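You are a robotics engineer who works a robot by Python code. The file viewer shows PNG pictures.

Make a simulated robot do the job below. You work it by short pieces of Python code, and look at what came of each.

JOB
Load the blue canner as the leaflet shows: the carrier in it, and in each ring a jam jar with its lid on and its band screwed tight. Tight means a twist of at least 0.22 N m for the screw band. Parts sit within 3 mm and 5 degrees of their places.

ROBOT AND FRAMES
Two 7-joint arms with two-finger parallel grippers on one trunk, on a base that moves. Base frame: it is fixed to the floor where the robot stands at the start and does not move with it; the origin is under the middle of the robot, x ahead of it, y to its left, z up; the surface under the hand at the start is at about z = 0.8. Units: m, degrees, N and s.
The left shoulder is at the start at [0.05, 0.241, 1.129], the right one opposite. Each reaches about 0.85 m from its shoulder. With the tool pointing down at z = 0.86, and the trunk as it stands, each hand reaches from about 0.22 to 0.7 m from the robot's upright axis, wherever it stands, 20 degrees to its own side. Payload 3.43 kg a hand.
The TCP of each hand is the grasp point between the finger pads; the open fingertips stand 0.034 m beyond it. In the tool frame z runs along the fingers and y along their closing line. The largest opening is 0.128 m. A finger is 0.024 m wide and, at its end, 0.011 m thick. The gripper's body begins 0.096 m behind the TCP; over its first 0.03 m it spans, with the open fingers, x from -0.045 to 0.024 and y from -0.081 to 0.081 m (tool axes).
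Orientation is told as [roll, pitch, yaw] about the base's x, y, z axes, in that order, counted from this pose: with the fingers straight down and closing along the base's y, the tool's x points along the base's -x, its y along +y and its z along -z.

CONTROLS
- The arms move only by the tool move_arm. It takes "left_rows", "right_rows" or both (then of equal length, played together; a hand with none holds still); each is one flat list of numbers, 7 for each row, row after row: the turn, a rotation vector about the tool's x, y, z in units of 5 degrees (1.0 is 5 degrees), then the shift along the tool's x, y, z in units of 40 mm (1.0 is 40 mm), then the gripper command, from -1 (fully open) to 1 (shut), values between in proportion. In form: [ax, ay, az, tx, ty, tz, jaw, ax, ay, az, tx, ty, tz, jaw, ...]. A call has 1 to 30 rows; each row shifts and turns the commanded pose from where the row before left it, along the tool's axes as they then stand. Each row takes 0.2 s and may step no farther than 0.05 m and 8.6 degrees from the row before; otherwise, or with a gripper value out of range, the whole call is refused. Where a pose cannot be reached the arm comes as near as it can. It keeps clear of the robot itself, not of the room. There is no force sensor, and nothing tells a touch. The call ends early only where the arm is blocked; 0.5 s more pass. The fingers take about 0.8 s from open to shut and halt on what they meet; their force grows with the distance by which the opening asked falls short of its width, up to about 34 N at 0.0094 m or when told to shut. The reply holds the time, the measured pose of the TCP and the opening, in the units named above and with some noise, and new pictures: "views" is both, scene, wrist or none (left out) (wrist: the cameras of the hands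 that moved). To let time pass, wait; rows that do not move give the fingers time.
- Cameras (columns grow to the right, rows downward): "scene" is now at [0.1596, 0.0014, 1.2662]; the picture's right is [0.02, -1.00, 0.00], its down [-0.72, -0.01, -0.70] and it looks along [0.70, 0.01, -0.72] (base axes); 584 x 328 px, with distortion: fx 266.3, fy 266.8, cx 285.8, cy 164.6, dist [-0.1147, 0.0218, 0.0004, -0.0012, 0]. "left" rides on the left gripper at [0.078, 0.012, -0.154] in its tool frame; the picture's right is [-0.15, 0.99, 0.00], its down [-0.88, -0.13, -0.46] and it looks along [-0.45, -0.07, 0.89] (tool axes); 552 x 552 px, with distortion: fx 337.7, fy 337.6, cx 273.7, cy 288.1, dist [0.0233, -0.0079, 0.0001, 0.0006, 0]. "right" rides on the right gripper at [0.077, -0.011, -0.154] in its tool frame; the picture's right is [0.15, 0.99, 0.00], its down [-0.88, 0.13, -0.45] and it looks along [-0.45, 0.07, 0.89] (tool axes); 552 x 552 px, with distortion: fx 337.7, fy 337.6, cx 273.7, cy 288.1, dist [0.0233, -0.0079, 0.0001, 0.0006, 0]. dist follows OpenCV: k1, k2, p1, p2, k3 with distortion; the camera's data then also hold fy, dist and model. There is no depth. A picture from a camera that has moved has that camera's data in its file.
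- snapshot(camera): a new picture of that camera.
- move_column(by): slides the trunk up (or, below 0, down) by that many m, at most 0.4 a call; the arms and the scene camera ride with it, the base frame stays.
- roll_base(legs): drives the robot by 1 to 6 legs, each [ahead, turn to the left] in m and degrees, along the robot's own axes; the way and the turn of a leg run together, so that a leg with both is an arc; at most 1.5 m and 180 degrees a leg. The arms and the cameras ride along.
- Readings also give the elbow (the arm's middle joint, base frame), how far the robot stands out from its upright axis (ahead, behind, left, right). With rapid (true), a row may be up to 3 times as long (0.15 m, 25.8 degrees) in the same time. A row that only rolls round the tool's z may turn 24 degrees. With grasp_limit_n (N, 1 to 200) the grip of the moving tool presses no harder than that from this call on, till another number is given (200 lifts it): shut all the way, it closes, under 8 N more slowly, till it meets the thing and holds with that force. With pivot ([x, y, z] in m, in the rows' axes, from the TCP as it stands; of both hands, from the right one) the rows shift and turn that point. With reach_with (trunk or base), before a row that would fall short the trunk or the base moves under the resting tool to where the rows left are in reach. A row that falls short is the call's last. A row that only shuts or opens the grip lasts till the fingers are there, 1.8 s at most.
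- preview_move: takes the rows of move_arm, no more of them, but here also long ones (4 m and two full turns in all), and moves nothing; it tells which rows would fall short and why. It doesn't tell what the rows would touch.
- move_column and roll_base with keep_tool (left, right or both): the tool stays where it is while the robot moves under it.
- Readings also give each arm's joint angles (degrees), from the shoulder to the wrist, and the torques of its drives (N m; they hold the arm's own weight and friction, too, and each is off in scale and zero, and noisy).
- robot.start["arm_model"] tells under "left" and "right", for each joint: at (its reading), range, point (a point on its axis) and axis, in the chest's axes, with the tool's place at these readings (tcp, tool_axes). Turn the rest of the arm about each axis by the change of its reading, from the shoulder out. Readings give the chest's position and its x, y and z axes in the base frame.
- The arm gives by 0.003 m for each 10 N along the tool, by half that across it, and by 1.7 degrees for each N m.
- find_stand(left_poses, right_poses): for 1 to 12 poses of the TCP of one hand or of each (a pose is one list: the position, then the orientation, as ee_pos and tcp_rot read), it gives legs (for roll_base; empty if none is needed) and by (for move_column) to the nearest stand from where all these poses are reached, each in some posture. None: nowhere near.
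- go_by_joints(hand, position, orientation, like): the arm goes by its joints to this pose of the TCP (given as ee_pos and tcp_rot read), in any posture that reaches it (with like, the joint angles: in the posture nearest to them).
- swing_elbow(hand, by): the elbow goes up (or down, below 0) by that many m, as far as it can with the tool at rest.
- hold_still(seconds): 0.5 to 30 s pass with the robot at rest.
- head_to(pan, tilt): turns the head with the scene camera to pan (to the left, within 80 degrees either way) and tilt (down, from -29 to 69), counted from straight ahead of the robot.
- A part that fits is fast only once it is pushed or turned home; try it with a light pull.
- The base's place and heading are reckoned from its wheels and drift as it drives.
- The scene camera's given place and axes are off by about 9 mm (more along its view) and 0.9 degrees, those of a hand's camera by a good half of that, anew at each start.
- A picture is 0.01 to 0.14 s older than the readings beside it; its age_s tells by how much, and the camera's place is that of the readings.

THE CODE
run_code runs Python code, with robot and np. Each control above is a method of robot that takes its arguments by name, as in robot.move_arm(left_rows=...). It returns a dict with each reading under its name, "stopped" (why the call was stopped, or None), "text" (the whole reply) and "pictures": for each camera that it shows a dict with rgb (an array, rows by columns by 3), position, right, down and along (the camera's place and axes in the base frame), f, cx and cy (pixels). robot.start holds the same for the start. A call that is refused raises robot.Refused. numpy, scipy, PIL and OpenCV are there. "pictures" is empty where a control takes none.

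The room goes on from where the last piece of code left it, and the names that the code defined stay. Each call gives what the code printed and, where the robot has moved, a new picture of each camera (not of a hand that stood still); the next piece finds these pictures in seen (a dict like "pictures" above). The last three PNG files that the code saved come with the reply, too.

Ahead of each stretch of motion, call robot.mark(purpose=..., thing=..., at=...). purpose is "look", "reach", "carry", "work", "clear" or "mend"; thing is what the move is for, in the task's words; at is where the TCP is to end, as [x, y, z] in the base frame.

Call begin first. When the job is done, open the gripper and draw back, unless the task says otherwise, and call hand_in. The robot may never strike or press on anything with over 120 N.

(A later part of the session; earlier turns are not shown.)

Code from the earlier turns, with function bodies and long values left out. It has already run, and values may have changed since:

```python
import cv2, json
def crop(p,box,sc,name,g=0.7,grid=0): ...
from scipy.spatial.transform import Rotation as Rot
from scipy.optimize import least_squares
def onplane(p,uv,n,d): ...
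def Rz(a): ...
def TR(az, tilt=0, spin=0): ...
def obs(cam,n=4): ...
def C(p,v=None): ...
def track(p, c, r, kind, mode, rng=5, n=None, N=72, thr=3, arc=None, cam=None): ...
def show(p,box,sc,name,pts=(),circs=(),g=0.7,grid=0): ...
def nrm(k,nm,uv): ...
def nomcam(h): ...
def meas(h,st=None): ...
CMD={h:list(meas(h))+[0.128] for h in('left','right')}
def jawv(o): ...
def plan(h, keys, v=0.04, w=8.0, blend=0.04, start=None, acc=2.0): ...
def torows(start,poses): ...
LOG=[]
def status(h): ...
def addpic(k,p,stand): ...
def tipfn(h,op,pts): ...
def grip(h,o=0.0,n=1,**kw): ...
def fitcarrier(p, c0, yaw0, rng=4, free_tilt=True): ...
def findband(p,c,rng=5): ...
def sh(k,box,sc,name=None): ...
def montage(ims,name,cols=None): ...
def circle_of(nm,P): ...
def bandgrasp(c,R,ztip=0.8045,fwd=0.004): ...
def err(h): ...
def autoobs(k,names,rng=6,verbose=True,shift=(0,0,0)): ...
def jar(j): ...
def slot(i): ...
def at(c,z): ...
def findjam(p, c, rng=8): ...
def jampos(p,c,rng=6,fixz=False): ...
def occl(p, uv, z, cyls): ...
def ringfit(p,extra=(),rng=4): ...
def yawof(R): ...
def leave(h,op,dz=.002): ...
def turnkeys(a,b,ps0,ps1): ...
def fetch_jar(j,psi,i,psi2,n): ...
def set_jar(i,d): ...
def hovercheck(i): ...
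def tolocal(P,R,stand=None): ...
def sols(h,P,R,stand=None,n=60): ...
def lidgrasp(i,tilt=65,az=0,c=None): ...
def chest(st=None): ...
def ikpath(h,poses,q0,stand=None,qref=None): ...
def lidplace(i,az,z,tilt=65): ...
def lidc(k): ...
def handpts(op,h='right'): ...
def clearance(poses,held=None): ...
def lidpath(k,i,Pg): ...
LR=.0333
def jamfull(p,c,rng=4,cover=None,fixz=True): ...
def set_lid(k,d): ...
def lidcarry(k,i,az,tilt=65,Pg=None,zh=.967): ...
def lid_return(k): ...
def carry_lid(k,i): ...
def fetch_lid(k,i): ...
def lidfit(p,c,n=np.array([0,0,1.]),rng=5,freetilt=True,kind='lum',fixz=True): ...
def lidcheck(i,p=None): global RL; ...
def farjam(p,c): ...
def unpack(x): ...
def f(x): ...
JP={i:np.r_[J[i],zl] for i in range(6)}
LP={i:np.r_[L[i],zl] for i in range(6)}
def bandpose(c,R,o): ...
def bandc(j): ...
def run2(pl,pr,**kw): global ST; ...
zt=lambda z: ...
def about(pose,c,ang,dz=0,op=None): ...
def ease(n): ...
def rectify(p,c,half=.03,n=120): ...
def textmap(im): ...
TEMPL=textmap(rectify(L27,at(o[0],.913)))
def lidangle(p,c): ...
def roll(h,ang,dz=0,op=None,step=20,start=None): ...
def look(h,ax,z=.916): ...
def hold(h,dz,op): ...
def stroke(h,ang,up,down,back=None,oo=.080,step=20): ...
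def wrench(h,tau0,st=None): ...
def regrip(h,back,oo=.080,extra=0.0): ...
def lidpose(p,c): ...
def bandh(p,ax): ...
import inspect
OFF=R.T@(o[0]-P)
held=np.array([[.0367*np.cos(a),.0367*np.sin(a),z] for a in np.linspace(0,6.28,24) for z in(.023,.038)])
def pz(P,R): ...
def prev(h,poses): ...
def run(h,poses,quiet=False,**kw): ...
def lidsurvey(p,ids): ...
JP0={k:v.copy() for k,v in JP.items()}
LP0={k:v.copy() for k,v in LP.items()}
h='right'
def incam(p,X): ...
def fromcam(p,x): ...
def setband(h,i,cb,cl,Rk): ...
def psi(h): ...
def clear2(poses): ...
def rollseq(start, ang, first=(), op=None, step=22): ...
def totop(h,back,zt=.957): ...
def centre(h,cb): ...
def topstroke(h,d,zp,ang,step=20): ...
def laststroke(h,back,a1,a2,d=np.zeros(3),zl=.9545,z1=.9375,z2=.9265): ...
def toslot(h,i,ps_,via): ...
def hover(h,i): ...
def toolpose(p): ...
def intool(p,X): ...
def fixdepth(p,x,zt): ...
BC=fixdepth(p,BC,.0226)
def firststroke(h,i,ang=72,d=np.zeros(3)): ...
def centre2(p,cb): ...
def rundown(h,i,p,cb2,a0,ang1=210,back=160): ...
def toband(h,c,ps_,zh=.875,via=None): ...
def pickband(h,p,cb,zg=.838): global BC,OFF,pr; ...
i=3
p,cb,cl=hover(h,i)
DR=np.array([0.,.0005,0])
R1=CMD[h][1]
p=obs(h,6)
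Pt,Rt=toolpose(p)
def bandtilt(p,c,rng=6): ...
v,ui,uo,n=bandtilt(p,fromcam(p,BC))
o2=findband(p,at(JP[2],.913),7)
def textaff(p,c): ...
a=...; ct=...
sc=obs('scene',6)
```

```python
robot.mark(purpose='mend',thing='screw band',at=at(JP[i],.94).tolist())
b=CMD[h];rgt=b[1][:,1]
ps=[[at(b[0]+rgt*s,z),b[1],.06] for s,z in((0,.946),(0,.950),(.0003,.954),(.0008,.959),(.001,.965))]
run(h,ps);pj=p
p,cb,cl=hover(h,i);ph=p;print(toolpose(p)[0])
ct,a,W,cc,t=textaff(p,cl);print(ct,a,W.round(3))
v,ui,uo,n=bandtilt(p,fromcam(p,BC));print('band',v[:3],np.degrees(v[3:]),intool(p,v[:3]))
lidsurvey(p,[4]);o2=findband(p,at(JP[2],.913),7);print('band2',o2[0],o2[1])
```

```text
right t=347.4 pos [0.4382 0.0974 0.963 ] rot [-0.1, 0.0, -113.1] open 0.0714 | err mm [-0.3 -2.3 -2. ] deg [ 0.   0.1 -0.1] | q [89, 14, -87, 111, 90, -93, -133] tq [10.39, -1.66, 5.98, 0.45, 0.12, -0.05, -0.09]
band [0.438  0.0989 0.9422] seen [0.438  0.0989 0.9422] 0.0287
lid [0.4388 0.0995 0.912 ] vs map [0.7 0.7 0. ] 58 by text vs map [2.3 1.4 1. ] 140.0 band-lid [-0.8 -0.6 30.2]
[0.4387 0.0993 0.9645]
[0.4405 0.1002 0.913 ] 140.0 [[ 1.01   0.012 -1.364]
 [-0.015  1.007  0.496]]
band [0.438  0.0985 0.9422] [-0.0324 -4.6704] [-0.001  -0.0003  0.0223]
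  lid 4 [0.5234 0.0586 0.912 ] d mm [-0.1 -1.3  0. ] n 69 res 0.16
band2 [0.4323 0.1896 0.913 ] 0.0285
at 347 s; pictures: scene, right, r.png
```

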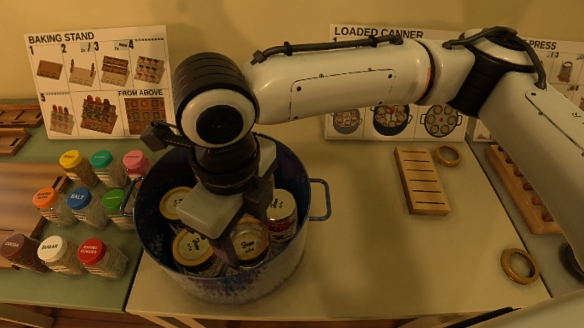

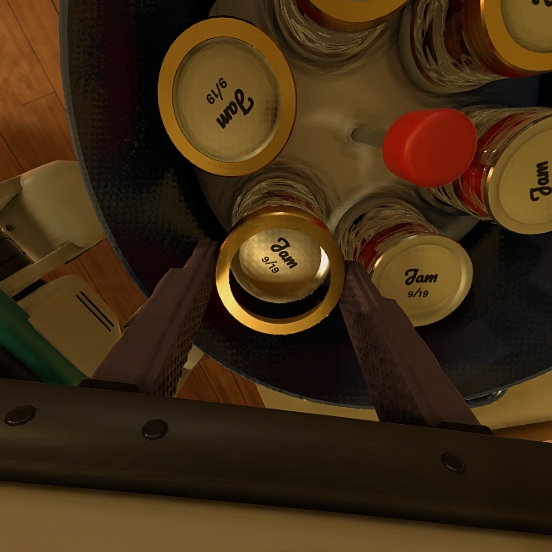

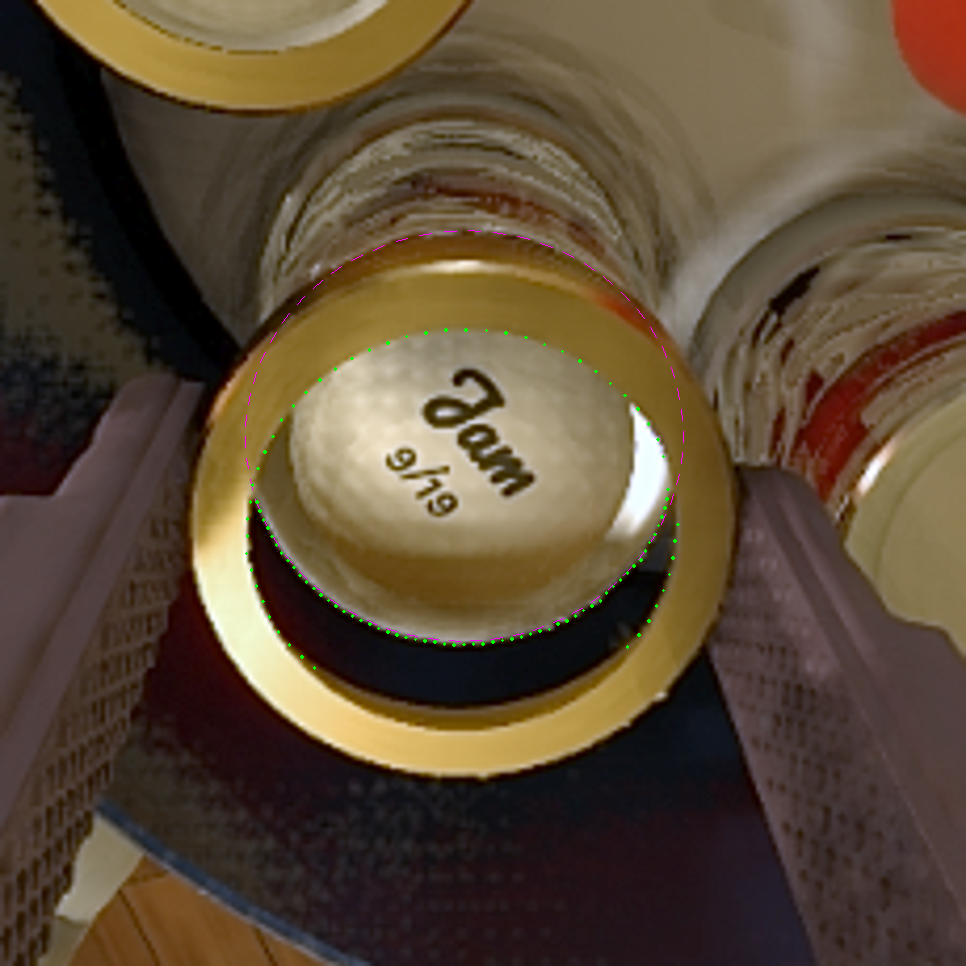

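```python
def lidbytext(p,c):
    ct,a=lidpose(p,c);q=C(p);v=q['position']-ct;u=v[:2]/np.linalg.norm(v[:2]);tn=np.linalg.norm(v[:2])/v[2]
    ph_=np.radians(a-np.degrees(np.arctan2(u[1],u[0]))+150);rgt=np.array([u[1],-u[0]])
    xy=ct[:2]-u*(.0031*tn-.0017*np.sin(ph_))+rgt*.0017*np.cos(ph_)
    return np.r_[xy,.912],a
def gap(h,i,zt=None):
    p=obs(h,6);cb=fromcam(p,BC);o=findband(p,cb,4);cl,a=lidbytext(p,LP[i]);Pt,Rt=toolpose(p);dz=(meas(h)[0][2]-Pt[2])/2
    cl=cl-dz*.45*Rt[:,0]
    ct,a,W,cc,t=textaff(p,cl);S=np.linalg.svd(W[:,:2])[1]
    print('band',o[0].round(4),'r',o[1],'top z %.4f'%(cb[2]+dz),'lid',cl.round(4),a,'band-lid in tool x,y',(Rt.T@(o[0]-cl)*1000)[:2].round(2),'text scales',S.round(3))
    return p,o[0],cl
print(lidbytext(ph,cl))
robot.mark(purpose='carry',thing='screw band',at=at(JP[i],.94).tolist())
b=CMD[h];t=b[0]+[.00135,.00045,0]
run(h,[[at(t,z),b[1],.06] for z in(.961,.957,.955)])
p,cb,cl=gap(h,i)
show(p,(190,150,380,350),5,'r.png')
```

```text
(array([0.4387, 0.0985, 0.912 ]), np.float64(140.0))
right t=348.4 pos [0.44   0.0999 0.9547] rot [-0.1, 0.0, -113.1] open 0.0714 | err mm [ 0.2 -0.2 -0.3] deg [ 0.   0.1 -0.1] | q [88, 14, -88, 111, 89, -92, -133] tq [9.78, -0.87, 5.81, 1.16, -0.05, 0.18, -0.05]
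band [0.4396 0.0999 0.9327] r 0.0288 top z 0.9326 lid [0.4388 0.0982 0.912 ] 141.0 band-lid in tool x,y [1.9  0.06] text scales [1.013 1.003]
at 348 s; pictures: scene, right, r.png
```

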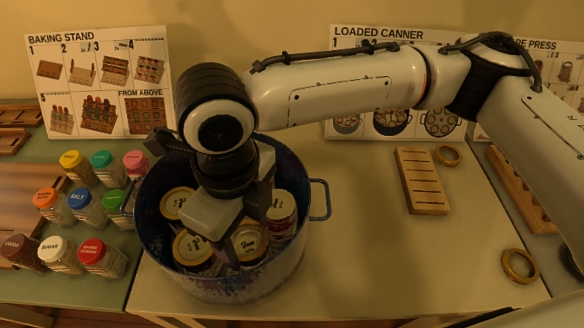

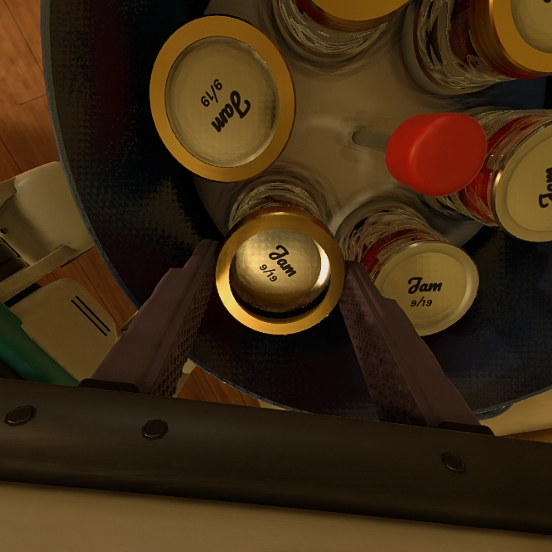

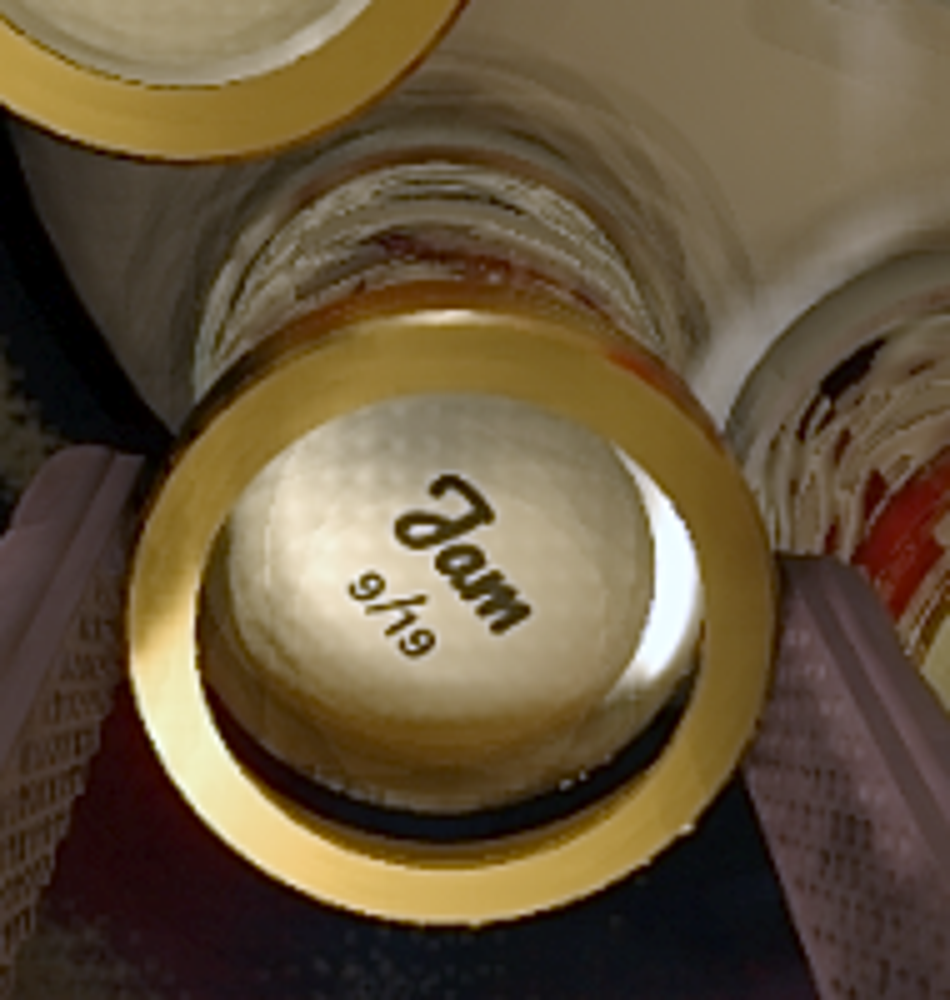

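```python
b=CMD[h];t=b[0]+b[1]@np.array([-.0011,.0005,0])
run(h,[[at(t,z),b[1],.06] for z in(.953,.9505,.948,.946)])
p,cb,cl=gap(h,i);print(wrench(h,np.array(LOG[-2][2]['right_joint torques'])))
show(p,(190,150,380,350),5,'r.png')
```

```text
right t=349.7 pos [0.4402 0.0984 0.9477] rot [-0.4, 0.0, -113.1] open 0.0714 | err mm [ 0.3 -0.5  1.7] deg [ 0.2  0.4 -0.1] | q [88, 14, -89, 111, 88, -91, -133] tq [9.46, -0.25, 5.32, 0.76, 0.0, -0.23, -0.1]
band [0.4387 0.0995 0.925 ] r 0.0289 top z 0.9252 lid [0.4365 0.0977 0.912 ] 138.0 band-lid in tool x,y [2.5  1.24] text scales [1.073 1.007]
[ 1.4  -1.15 -0.57 -0.13  0.33  0.05]
at 350 s; pictures: scene, right, r.png
```

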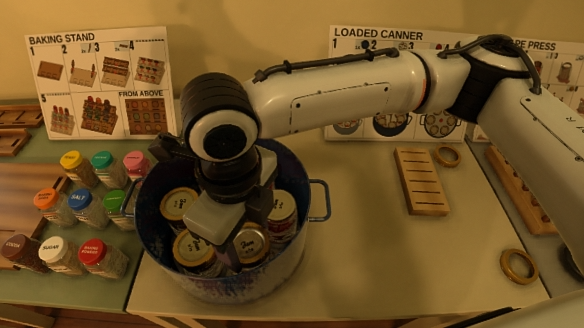

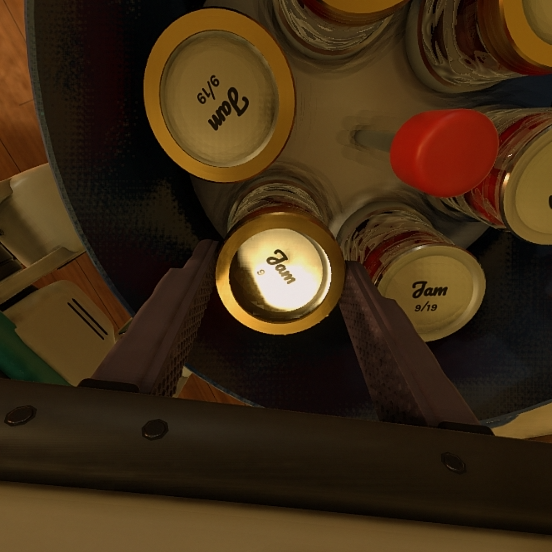

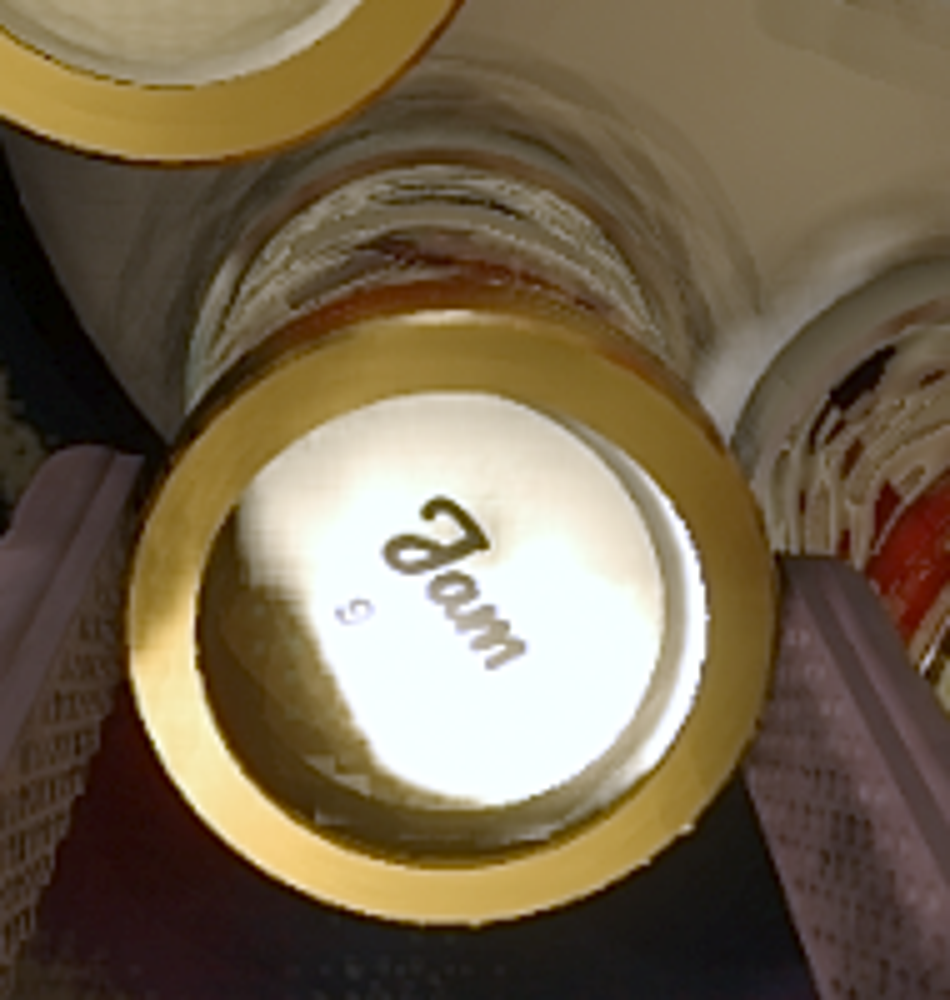

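```python
def lidtilt(p,c):
    ct,a,W,cc,t=textaff(p,c);A=np.diag([1,-1])@W[:,:2]@np.diag([1,-1]);Pt,Rt=toolpose(p);B=Rt[:2,:2];A=B.T@A@B
    gw=-(A[0,1]+A[1,0])/.47;k=A[1,1]/np.sqrt(1/(1+gw**2));gu=(1-A[0,0]/k)/.47
    print('A',A.round(3).tolist(),'cc %.3f'%cc,'slope toward camera %.3f, toward right %.3f, scale %.3f'%(gu,gw,k));return gu,gw,k
lidtilt(pj,LP[i]);lidtilt(ph,LP[i]);lidtilt(p,LP[i])
pk2=p
montage([show(x,(200,195,365,345),4,None,g=gg) for x,gg in((pj,.7),(p,1.0),(ph,.7))],'r.png')
sc=obs('scene',6);crop(sc,(215,205,290,285),11,'s.png')
```

```text
A [[1.012, 0.053], [0.054, 1.004]] cc 0.994 slope toward camera 0.035, toward right -0.227, scale 1.030
A [[1.008, -0.001], [0.007, 1.008]] cc 0.995 slope toward camera -0.000, toward right -0.011, scale 1.008
A [[1.035, -0.039], [-0.027, 1.044]] cc 0.908 slope toward camera 0.039, toward right 0.141, scale 1.055
at 350 s; pictures: r.png, s.png
```

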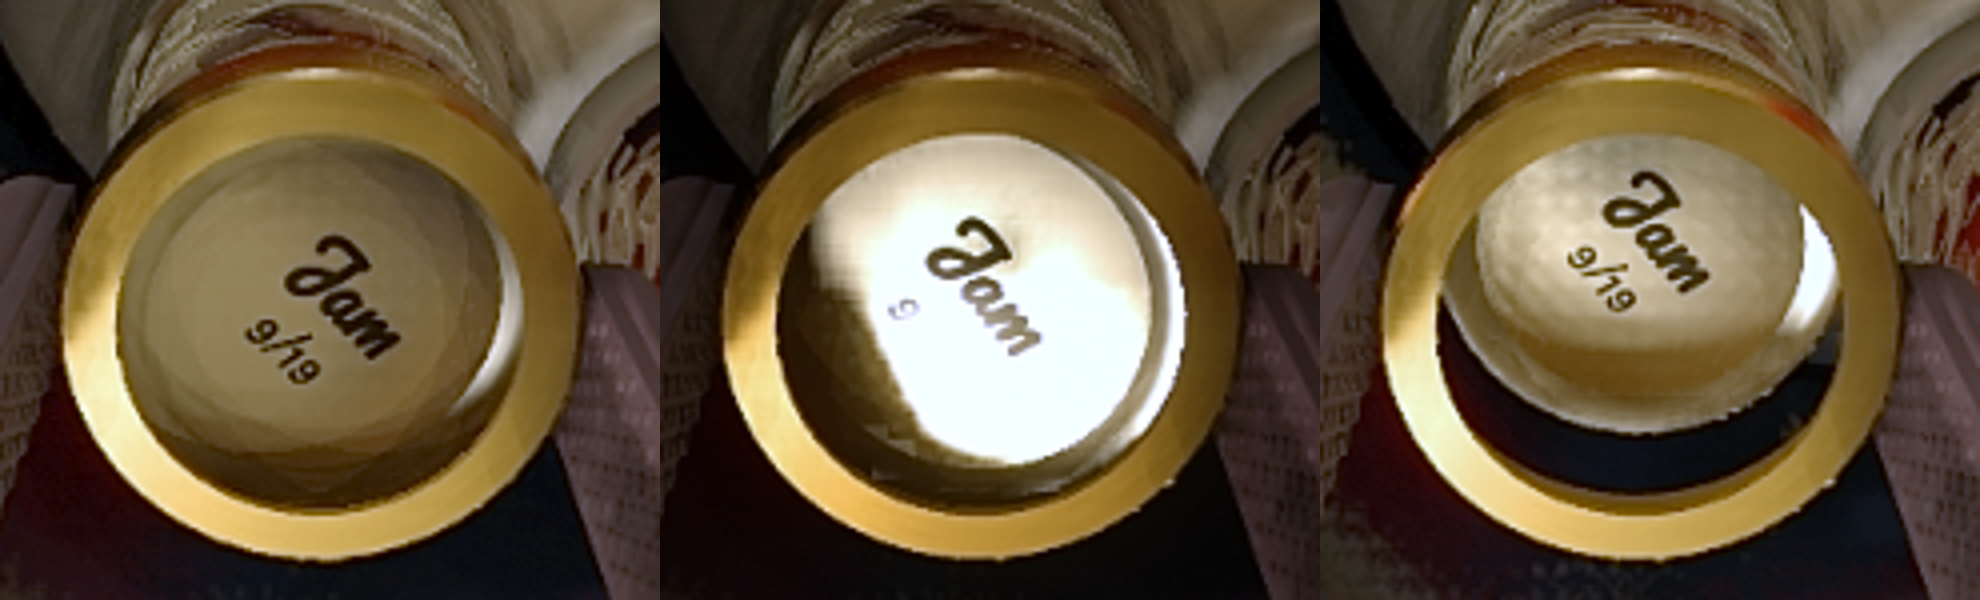

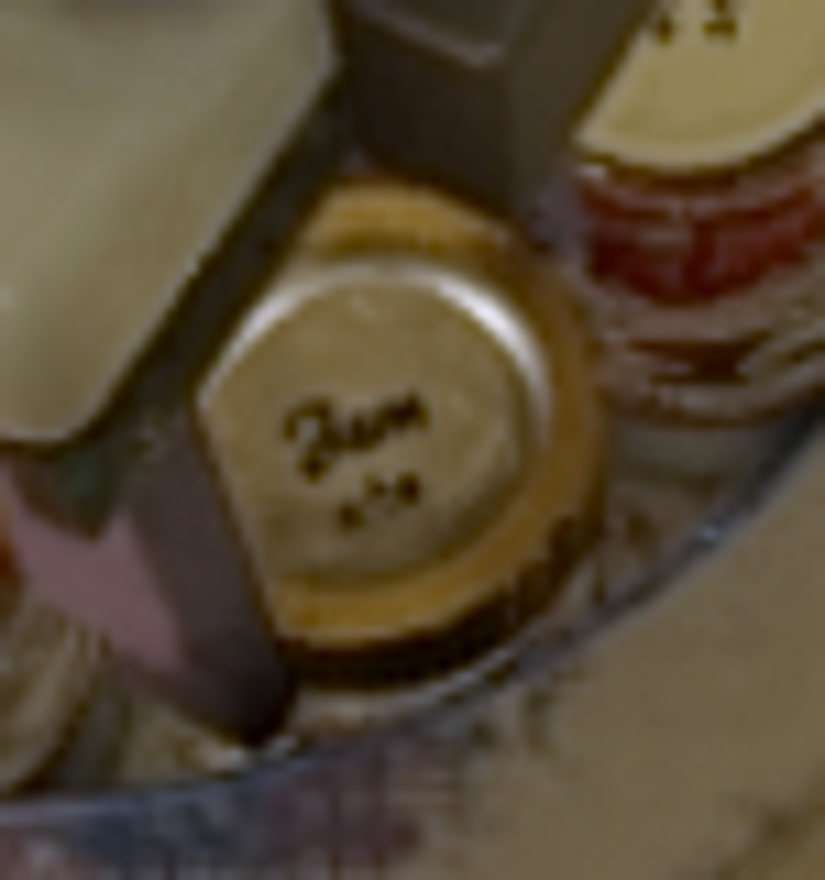

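```python
robot.mark(purpose='mend',thing='screw band',at=at(JP[i],.94).tolist())
b=CMD[h];t=b[0]+b[1]@np.array([0,-.0013,0])
run(h,[[at((t+b[0])/2,.9467),b[1],.06],[at(t,.9467),b[1],.06]])
p,cb,cl=gap(h,i);lidtilt(p,cl)
show(p,(190,150,380,350),5,'r.png')
```

```text
right t=350.3 pos [0.4383 0.0972 0.9463] rot [-0.3, 0.0, -113.2] open 0.0714 | err mm [-0.4 -2.2 -0.4] deg [ 0.1  0.3 -0.2] | q [87, 14, -89, 111, 88, -91, -133] tq [9.6, -1.63, 5.38, 0.59, 0.08, -0.14, -0.11]
band [0.4396 0.0978 0.9249] r 0.029 top z 0.9244 lid [0.4367 0.0954 0.912 ] 137.5 band-lid in tool x,y [3.3  1.65] text scales [1.084 0.936]
A [[1.062, -0.079], [-0.026, 0.958]] cc 0.935 slope toward camera -0.173, toward right 0.225, scale 0.982
at 350 s; pictures: scene, r.png
```

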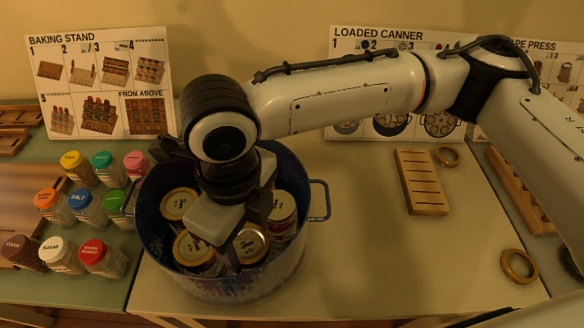

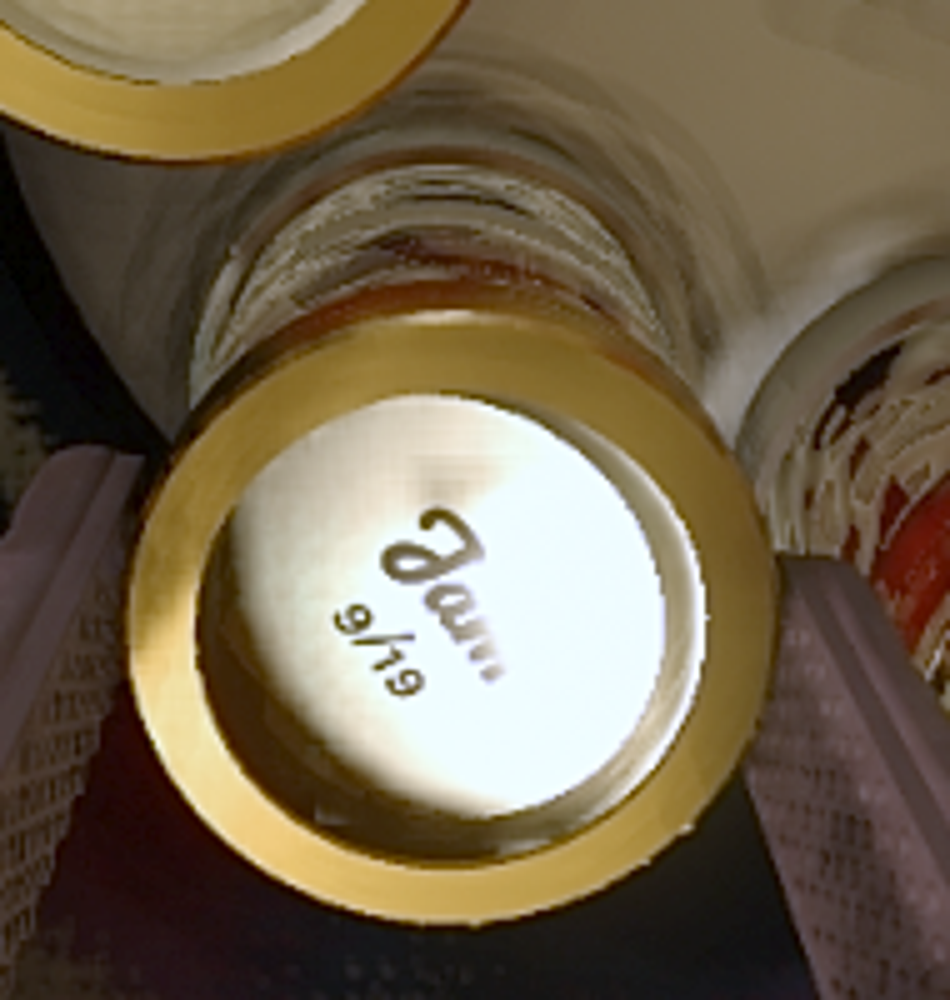

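```python
def bandto(Cb,beta,R0,t0,d=np.zeros(3)):
    # tool pose that puts the middle of the band's lower edge at Cb, hand slanted by beta (camera side low); t0: band's own tilt in the fingers
    u=R0[:,0];R=Rot.from_rotvec(np.cross([0,0,1.],u)*np.radians(beta)).as_matrix()@R0
    return [Cb-R@lowoff(t0)+d,R,.06]
def lowoff(t0): return np.array([OFF[0],0,OFF[2]])+.015*np.array([-np.sin(np.radians(t0)),0,np.cos(np.radians(t0))])
R0=TR(247);u=R0[:,0];T0=2.5;c3=np.array([.4385,.0985,0]);d0=np.array([0,.0012,.0005])
b=CMD[h];A=bandto(at(c3+.0025*u,.924),7.5,R0,T0,d0)
ps=[[b[0]+[0,0,.004],b[1],.06],[b[0]+[0,0,.009],b[1],.06]]
ps+=plan(h,[A],start=ps[-1],w=3,acc=1)
print(len(ps),clearance(ps,held),clear2([[x[0],x[1],.072] for x in ps]));prev(h,ps);run(h,ps)
def gap2(h,i,R0,t0):
    p=obs(h,6);Pt,Rt=toolpose(p);dz=(meas(h)[0][2]+CMD[h][0][2]-2*Pt[2])/3
    cl,a=lidbytext(p,LP[i]);v=C(p)['position']-cl;cl=cl-dz*at(v/v[2],0)
    top=fromcam(p,BC);low=top+Rt@(lowoff(t0)-[OFF[0],0,OFF[2]]);low[2]+=dz
    ct,a,W,cc,t=textaff(p,cl);A=np.diag([1,-1])@W[:,:2]@np.diag([1,-1]);A=R0[:2,:2].T@A@R0[:2,:2]
    print('band low',low.round(4),'lid',cl.round(4),a,'band-lid x,y',(R0.T@(low-cl)*1000)[:2].round(2),'text',A.round(3).tolist(),round(cc,3))
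    return p,low,cl
p,low,cl=gap2(h,i,R0,T0)
lidsurvey(p,[4]);o2=findband(p,at(JP[2],.913),7);print('band2',o2[0],o2[1])
show(p,(190,150,380,350),5,'r.png',circs=[(cl,LR)])
```

```text
6 {'wall': 0.013, 'knob': 0.0351, 'handle': 0.0675} 0.0106
6 rows: every row is in reach
right t=351.9 pos [0.4415 0.107  0.9599] rot [0.1, -7.6, -113.1] open 0.0714 | err mm [-0.4 -0.7 -1.4] deg [-0.1 -0.1 -0.1] | q [89, 8, -88, 102, 95, -97, -136] tq [10.67, -1.39, 5.75, 0.58, 0.24, -0.2, -0.1]
band low [0.4394 0.1015 0.9238] lid [0.4384 0.0974 0.912 ] 140.5 band-lid x,y [ 4.17 -0.71] text [[1.008, 0.003], [0.009, 1.013]] 0.99
  lid 4 [0.5232 0.0579 0.912 ] d mm [-0.4 -1.9  0. ] n 64 res 0.21
band2 [0.4321 0.1885 0.913 ] 0.0284
at 352 s; pictures: scene, right, r.png
```

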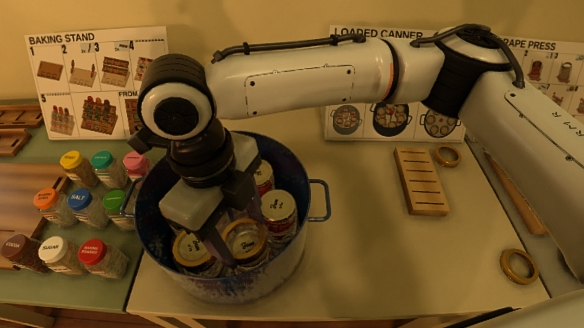

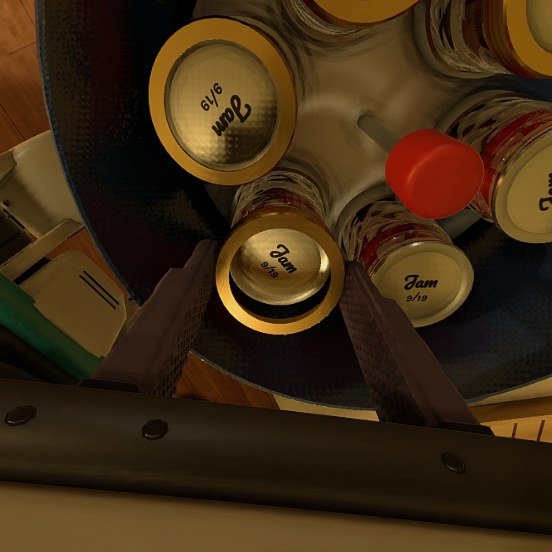

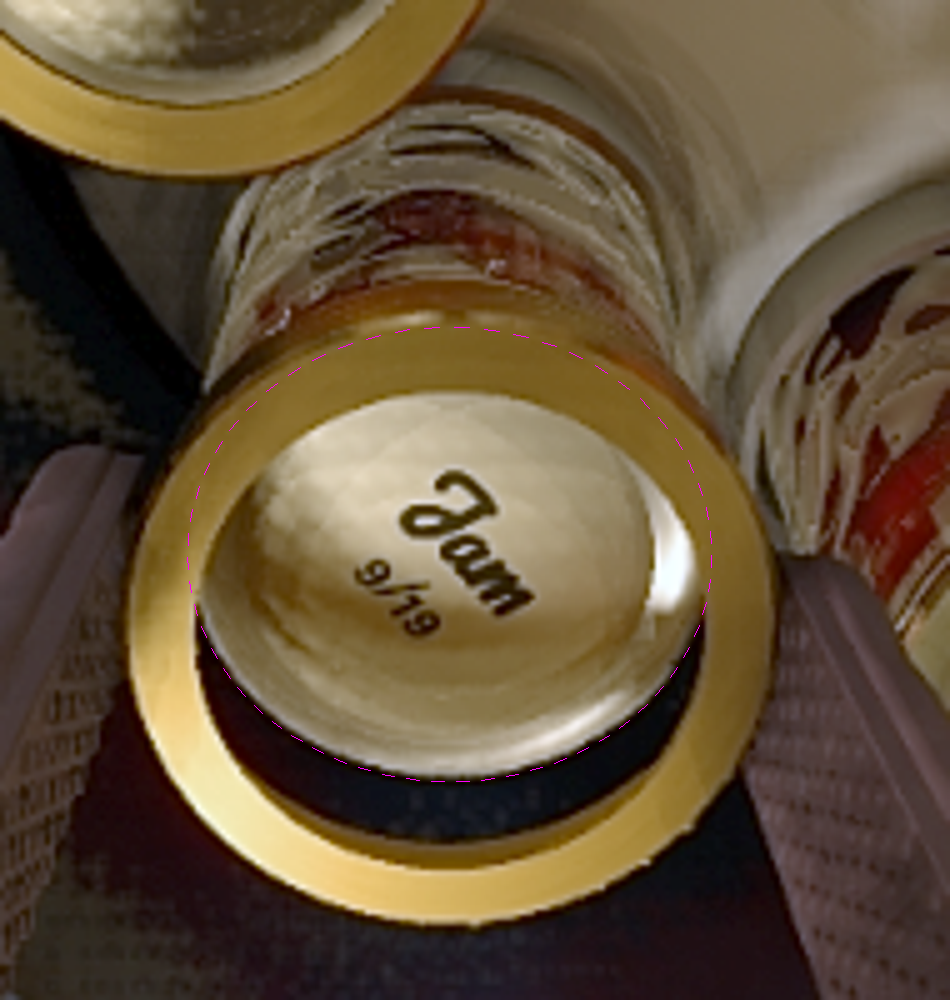

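```python
def hook(h,low,cl,R0,t0,beta,push=.0016):
    u=R0[:,0];d=CMD[h][0]-bandto(low,beta,R0,t0)[0];tau=beta+t0
    def K(x,z,b_): return bandto(at(cl+x*u,z),b_,R0,t0,d)
    ps=[K(.003,z,beta) for z in np.linspace(low[2],.9145,4)[1:]]
    ps+=[K(.0008,.9143,beta),K(-push,.9142,beta)]
    for f,zn in((.8,.9082),(.55,.9078),(.3,.907),(.1,.9062),(0,.9058)):
        b_=beta*f;t_=np.radians(b_+t0);ps.append(K(-push-.034*(np.cos(t_)-np.cos(np.radians(tau))),zn+.034*np.sin(t_),b_))
    return ps,d
ps,dH=hook(h,low,cl+.0004*u,R0,T0,7.5);cl3=cl+.0004*u
print(len(ps),clear2([[x[0],x[1],.072] for x in ps]));prev(h,ps);run(h,ps)
p,low,cl=gap2(h,i,R0,T0);print(wrench(h,np.array(LOG[-2][2]['right_joint torques'])))
lidsurvey(p,[4]);o2=findband(p,at(JP[2],.913),7);print('band2',o2[0],o2[1])
show(p,(190,150,380,350),5,'r.png')
```

```text
10 0.0097
10 rows: every row is in reach
right t=354.2 pos [0.4385 0.097  0.9441] rot [0.2, 0.1, -113.1] open 0.0714 | err mm [ 0.2 -0.5 -1.2] deg [ 0.  -0.2 -0.1] | q [87, 14, -89, 112, 87, -91, -133] tq [9.63, -0.66, 5.85, 1.01, -0.03, 0.16, -0.07]
band low [0.4376 0.0964 0.9074] lid [0.4381 0.0974 0.912 ] 142.0 band-lid x,y [-1.17 -0.11] text [[1.008, 0.009], [0.003, 1.007]] 0.995
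[-1.04 -2.7  -1.86  1.04 -0.44 -0.03]
  lid 4 [0.523  0.0581 0.912 ] d mm [-0.6 -1.7  0. ] n 67 res 0.15
band2 [0.432  0.1893 0.913 ] 0.0285
at 354 s; pictures: scene, right, r.png
```

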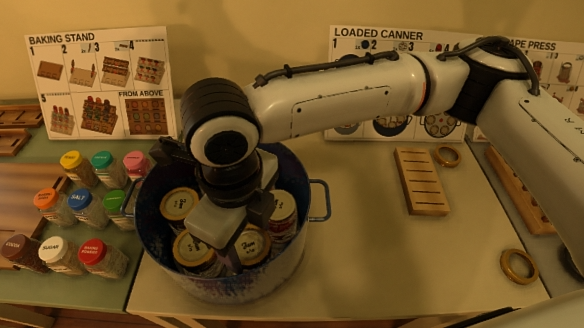

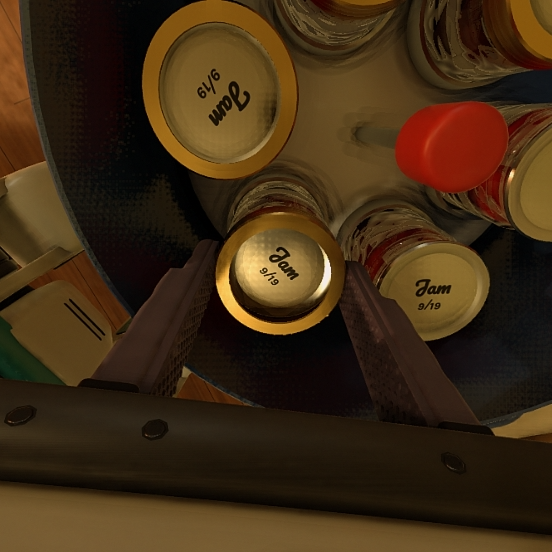

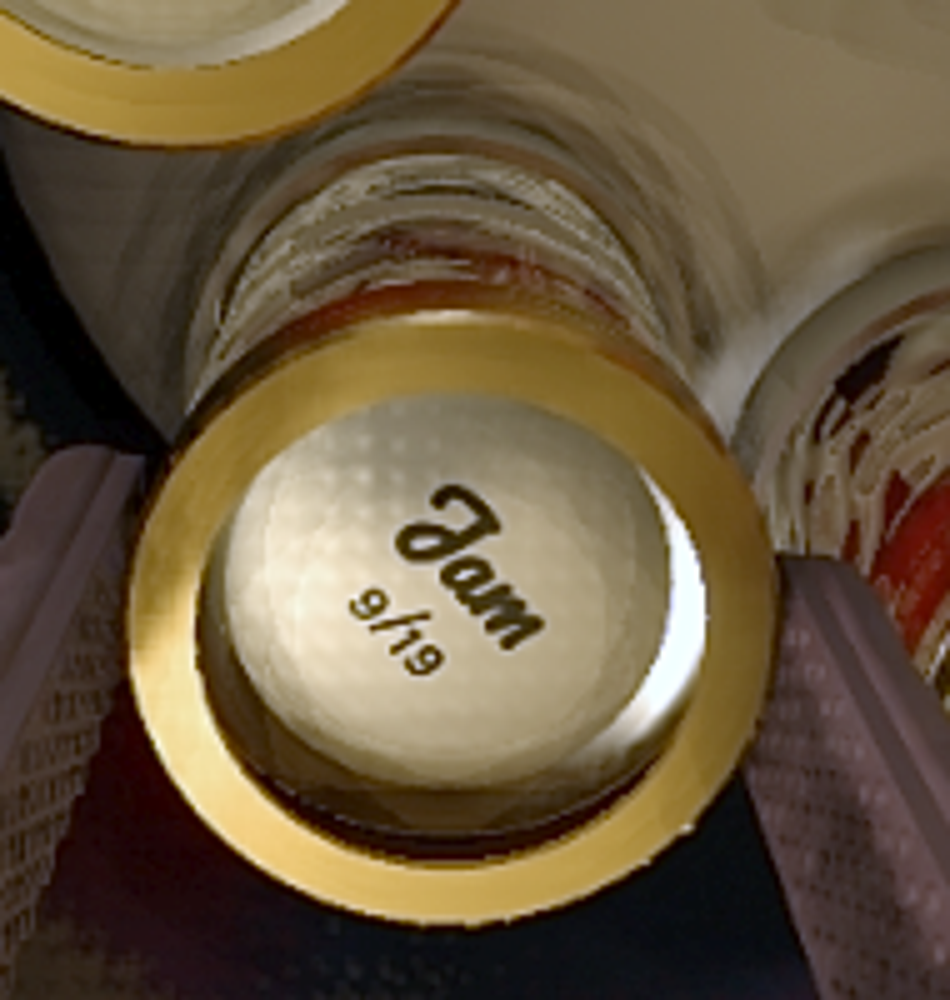

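```python
b=CMD[h];t=b[0]+.0007*u
robot.mark(purpose='carry',thing='screw band',at=at(JP[i],.94).tolist())
run(h,[[at(t,z),b[1],.06] for z in(.9425,.940,.9385)])
p,low,cl=gap2(h,i,R0,T0);im0=show(p,(170,150,400,380),3,None);v,ui,uo,n=bandtilt(p,fromcam(p,BC));print('tilt',np.degrees(v[3:]))
if low[2]<.9045:
    robot.mark(purpose='work',thing='screw band',at=at(JP[i],.94).tolist())
    CMDz=CMD[h][0][2];p,cb2,a=firststroke(h,i,ang=70,d=np.array([0,0,.0015]));lidtilt(p,cl)
    v,ui,uo,n=bandtilt(p,fromcam(p,BC));print('tilt',np.degrees(v[3:]),intool(p,v[:3]))
montage([im0,show(p,(170,150,400,380),3,None)],'r.png')
```

```text
right t=355.1 pos [0.4386 0.098  0.9396] rot [0.0, 0.4, -113.0] open 0.0714 | err mm [-0.  -0.2  1.1] deg [ 0.4 -0.2  0. ] | q [87, 14, -90, 112, 86, -91, -133] tq [8.19, -0.96, 4.28, 0.61, -0.32, 0.41, -0.1]
band low [0.4374 0.0977 0.9024] lid [0.4378 0.0981 0.912 ] 142.5 band-lid x,y [-0.53 -0.22] text [[1.016, 0.003], [0.008, 1.012]] 0.995
tilt [ 0.3736 -1.6321]
wall 0.005
7 rows: every row is in reach
right t=357.1 pos [0.4377 0.0975 0.9377] rot [-0.2, 0.2, 177.3] open 0.0719 | err mm [-0.9 -0.7  3.2] deg [ 0.2 -0.2  0.3] | q [85, 14, -88, 112, 85, -92, -63] tq [7.73, -1.49, 3.18, 0.22, -0.13, 0.5, -0.07]
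   band [0.4375 0.0992 0.917 ] 0.0285 in tool [-0.3 -1.6 20.7] lid angle (141.5, 0.98) tq7 -0.07
along 5.15 across 0.27 mm, tan 0.47, z by size 0.9184, angle 142.0 dz -0.0019000000000000128
A [[1.014, -0.001], [-0.007, 1.007]] cc 0.993 slope toward camera -0.013, toward right 0.018, scale 1.007
tilt [0.1447 1.1392] [-0.0007 -0.0005  0.0212]
at 357 s; pictures: scene, right, r.png
```

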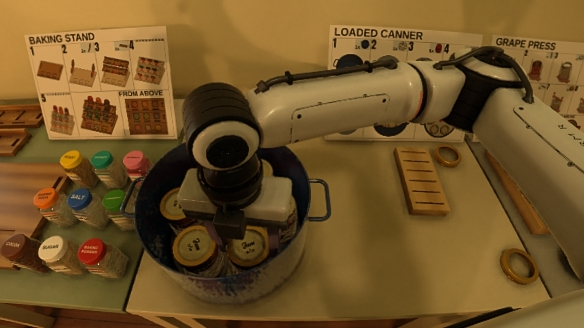

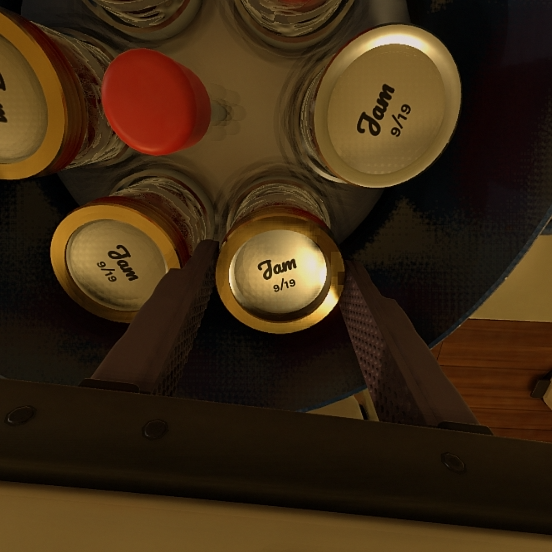

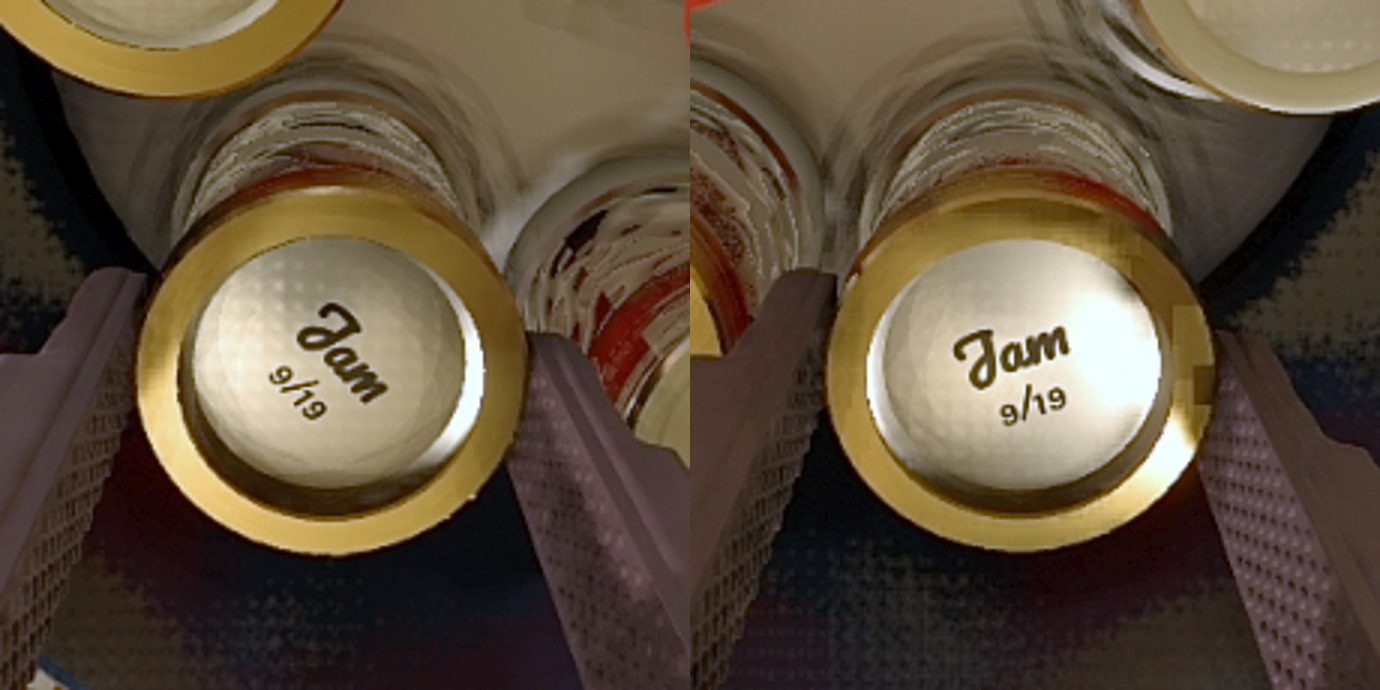

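```python
def rollseq(start,ang,first=(),op=None,step=22):
    s=np.sign(ang);A=abs(ang);st=list(first);rest=A-sum(st);tail=[13,6];n=int(np.ceil((rest-sum(tail))/step))
    if rest-sum(tail)<12: st=np.array(st+tail,float);st*=A/st.sum()
    else: st+=[(rest-sum(tail))/n]*n+tail
    return [[start[0],Rz(s*a)@start[1],start[2] if op is None else op] for a in np.cumsum(st)]
laststroke.__defaults__=(np.zeros(3),.9545,.9375,.9215)
ps=totop(h,85);print(len(ps),clear2(ps),clear2([[x[0],x[1],.08] for x in ps[:8]]));prev(h,ps);run(h,ps)
p,cb2,a=look(h,JP[i],.917);print(intool(p,cb2),psi(h))
p=rundown(h,i,p,cb2,a)
```

```text
10 0.005 0.005
10 rows: every row is in reach
right t=359.6 pos [0.4381 0.0966 0.9566] rot [0.2, 0.0, -97.9] open 0.0570 | err mm [-0.5 -1.6 -0.4] deg [-0.  -0.2  0.1] | q [87, 14, -87, 112, 88, -93, -148] tq [9.81, -1.16, 5.91, 0.78, 0.04, 0.06, -0.08]
   band [0.4379 0.0971 0.917 ] 0.0284 in tool [ 0.5 -0.4 39.6] lid angle (142.0, 0.98) tq7 -0.08
[-0.0004 -0.0006  0.0387] -98.00000000000001
shift [-0.0001 -0.0003  0.    ]
wall 0.0071
16 rows: every row is in reach
right t=363.1 pos [0.4385 0.0963 0.9501] rot [0.1, -0.4, 52.4] open 0.0569 | err mm [-0.  -1.6  9.1] deg [ 0.4 -0.2  0.4] | q [82, 14, -83, 112, 84, -97, 61] tq [5.34, -0.33, 0.66, 0.52, -0.26, 0.51, 0.01]
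   band [0.4407 0.0984 0.915 ] 0.0286 in tool [-2.8 -0.5 35.1] lid angle (141.5, 0.98) tq7 0.01
[-0.0008 -0.0002  0.0358]
wall 0.0075
29 rows: every row is in reach
STOPPED time_s: 368.9
left_ee_pos: [0.3726, 0.5291, 1.0806]
left_tcp_rot: [0.1, 0.0, -163.6]
left_opening: 0.0999
left_joint angles: [124.1, 77.4, -105.9, 101.5, -79.0, 105.6, 24.6]
left_joint torques: [8.45, -6.12, 5.3, -1.45, -0.05, -0.17, -0.08]
left_elbow: [0.0873, 0.5531, 1.2289]
right_ee_pos: [0.4389, 0.0988, 0.9472]
right_tcp_rot: [0.2, -0.3, 39.9]
right_opening: 0.0569
right_joint angles: [78.6, 12.9, -80.4, 111.4, 81.8, -100.3, 73.3]
right_joint torques: [8.42, -1.6, 4.48, 1.72, 0.33, 0.26, 0.0]
right_elbow: [0.5357, -0.1802, 1.1311]
right joints allow a turn about the tool's z of: [100.0, -240.0]
trunk travel left (down, up): [-0.361, 0.04]
robot x, y, heading: [0.1248, 0.0003, 16.1]
stands out: [0.494, 0.28, 0.6, 0.347]
chest position: [0.1189, -0.0007, 1.189]
chest axes: [[0.9595, 0.2816, 0.0008], [-0.2816, 0.9595, 0.0002], [-0.0007, -0.0004, 1.0]]
head pan, tilt: [-12.0, 50.0]
stopped in row 28 (right hand): the arm was blocked; the commanded pose is now the measured one
Traceback (most recent call last):
  File "code129", line 9, in <module>
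    p=rundown(h,i,p,cb2,a)
  File "code110", line 9, in rundown
    ps=laststroke(h,back,150+210-ang1,48,d=centre2(p,cb2)*.5);cw=clear2(ps);print('wall',cw);assert cw>.002;prev(h,ps);run(h,ps)
                                                                                                                       ~~~^^^^^^
  File "code97", line 8, in run
    s=_run0(h,poses,quiet,**kw)
  File "code17", line 47, in run
    print('STOPPED',ST['text']);CMD[h][:2]=meas(h);raise RuntimeError('stopped')
                                                   ^^^^^^^^^^^^^^^^^^^^^^^^^^^^^
RuntimeError: stopped
at 369 s; pictures: scene, right
```

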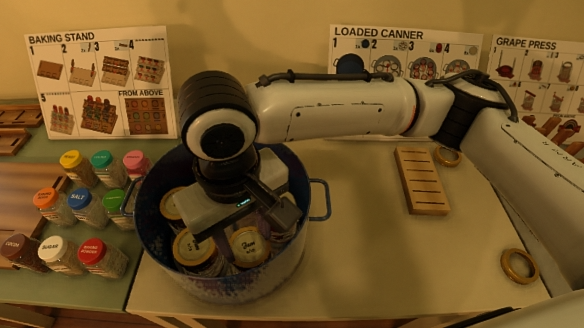

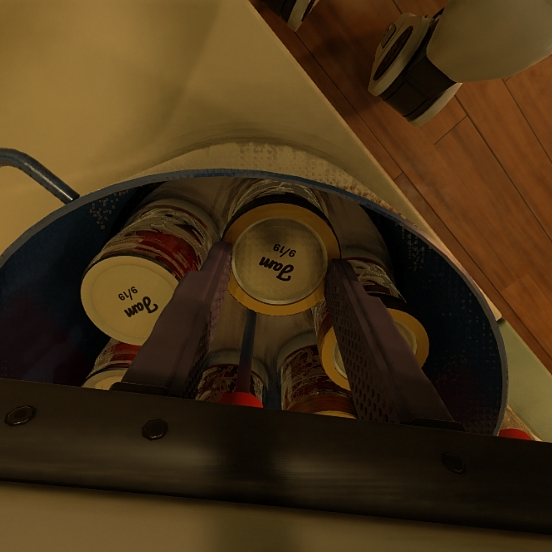

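```python
laststroke.__defaults__=(np.zeros(3),.9545,.9375,.9248)
p,cb2,a0=look(h,JP[i],.913);print(intool(p,cb2))
b=CMD[h];R_=TR(psi(h));P=b[0]+centre2(p,cb2)*.5
ps=[[at(P,z),Rz(-a)@R_,.057] for z,a in((.940,0),(.932,0),(.926,2),(.9248,8),(.9248,16),(.9248,23),(.9248,28))]
prev(h,ps);run(h,ps);p,cb2,a=look(h,JP[i],.913);print(intool(p,cb2),'jar turned',a-a0,bandh(p,JP[i]))
show(p,(170,130,400,360),4,'r.png')
```

```text
band [0.4382 0.0966 0.913 ] 0.0284 in tool [ 2.2 -1.3 34.2] lid angle (143.0, 0.98) tq7 0.0
[ 0.0026 -0.0014  0.0344]
7 rows: every row is in reach
right t=370.5 pos [0.438  0.0999 0.9467] rot [0.1, -1.0, 13.1] open 0.0569 | err mm [-0.2  2.3 21.9] deg [ 0.3 -1.   1.2] | q [76, 12, -79, 111, 80, -102, 100] tq [-1.69, 1.69, -7.33, -1.41, -0.09, 1.56, 0.35]
   band [0.4375 0.0978 0.913 ] 0.0285 in tool [ 1.5 -2.  33.7] lid angle (117.0, 0.99) tq7 0.35
[ 0.0021 -0.0013  0.0349] jar turned -26.0 along -0.20 across 0.78 mm, tan 0.44, z by size 0.9140, angle 117.0
at 371 s; pictures: scene, right, r.png
```

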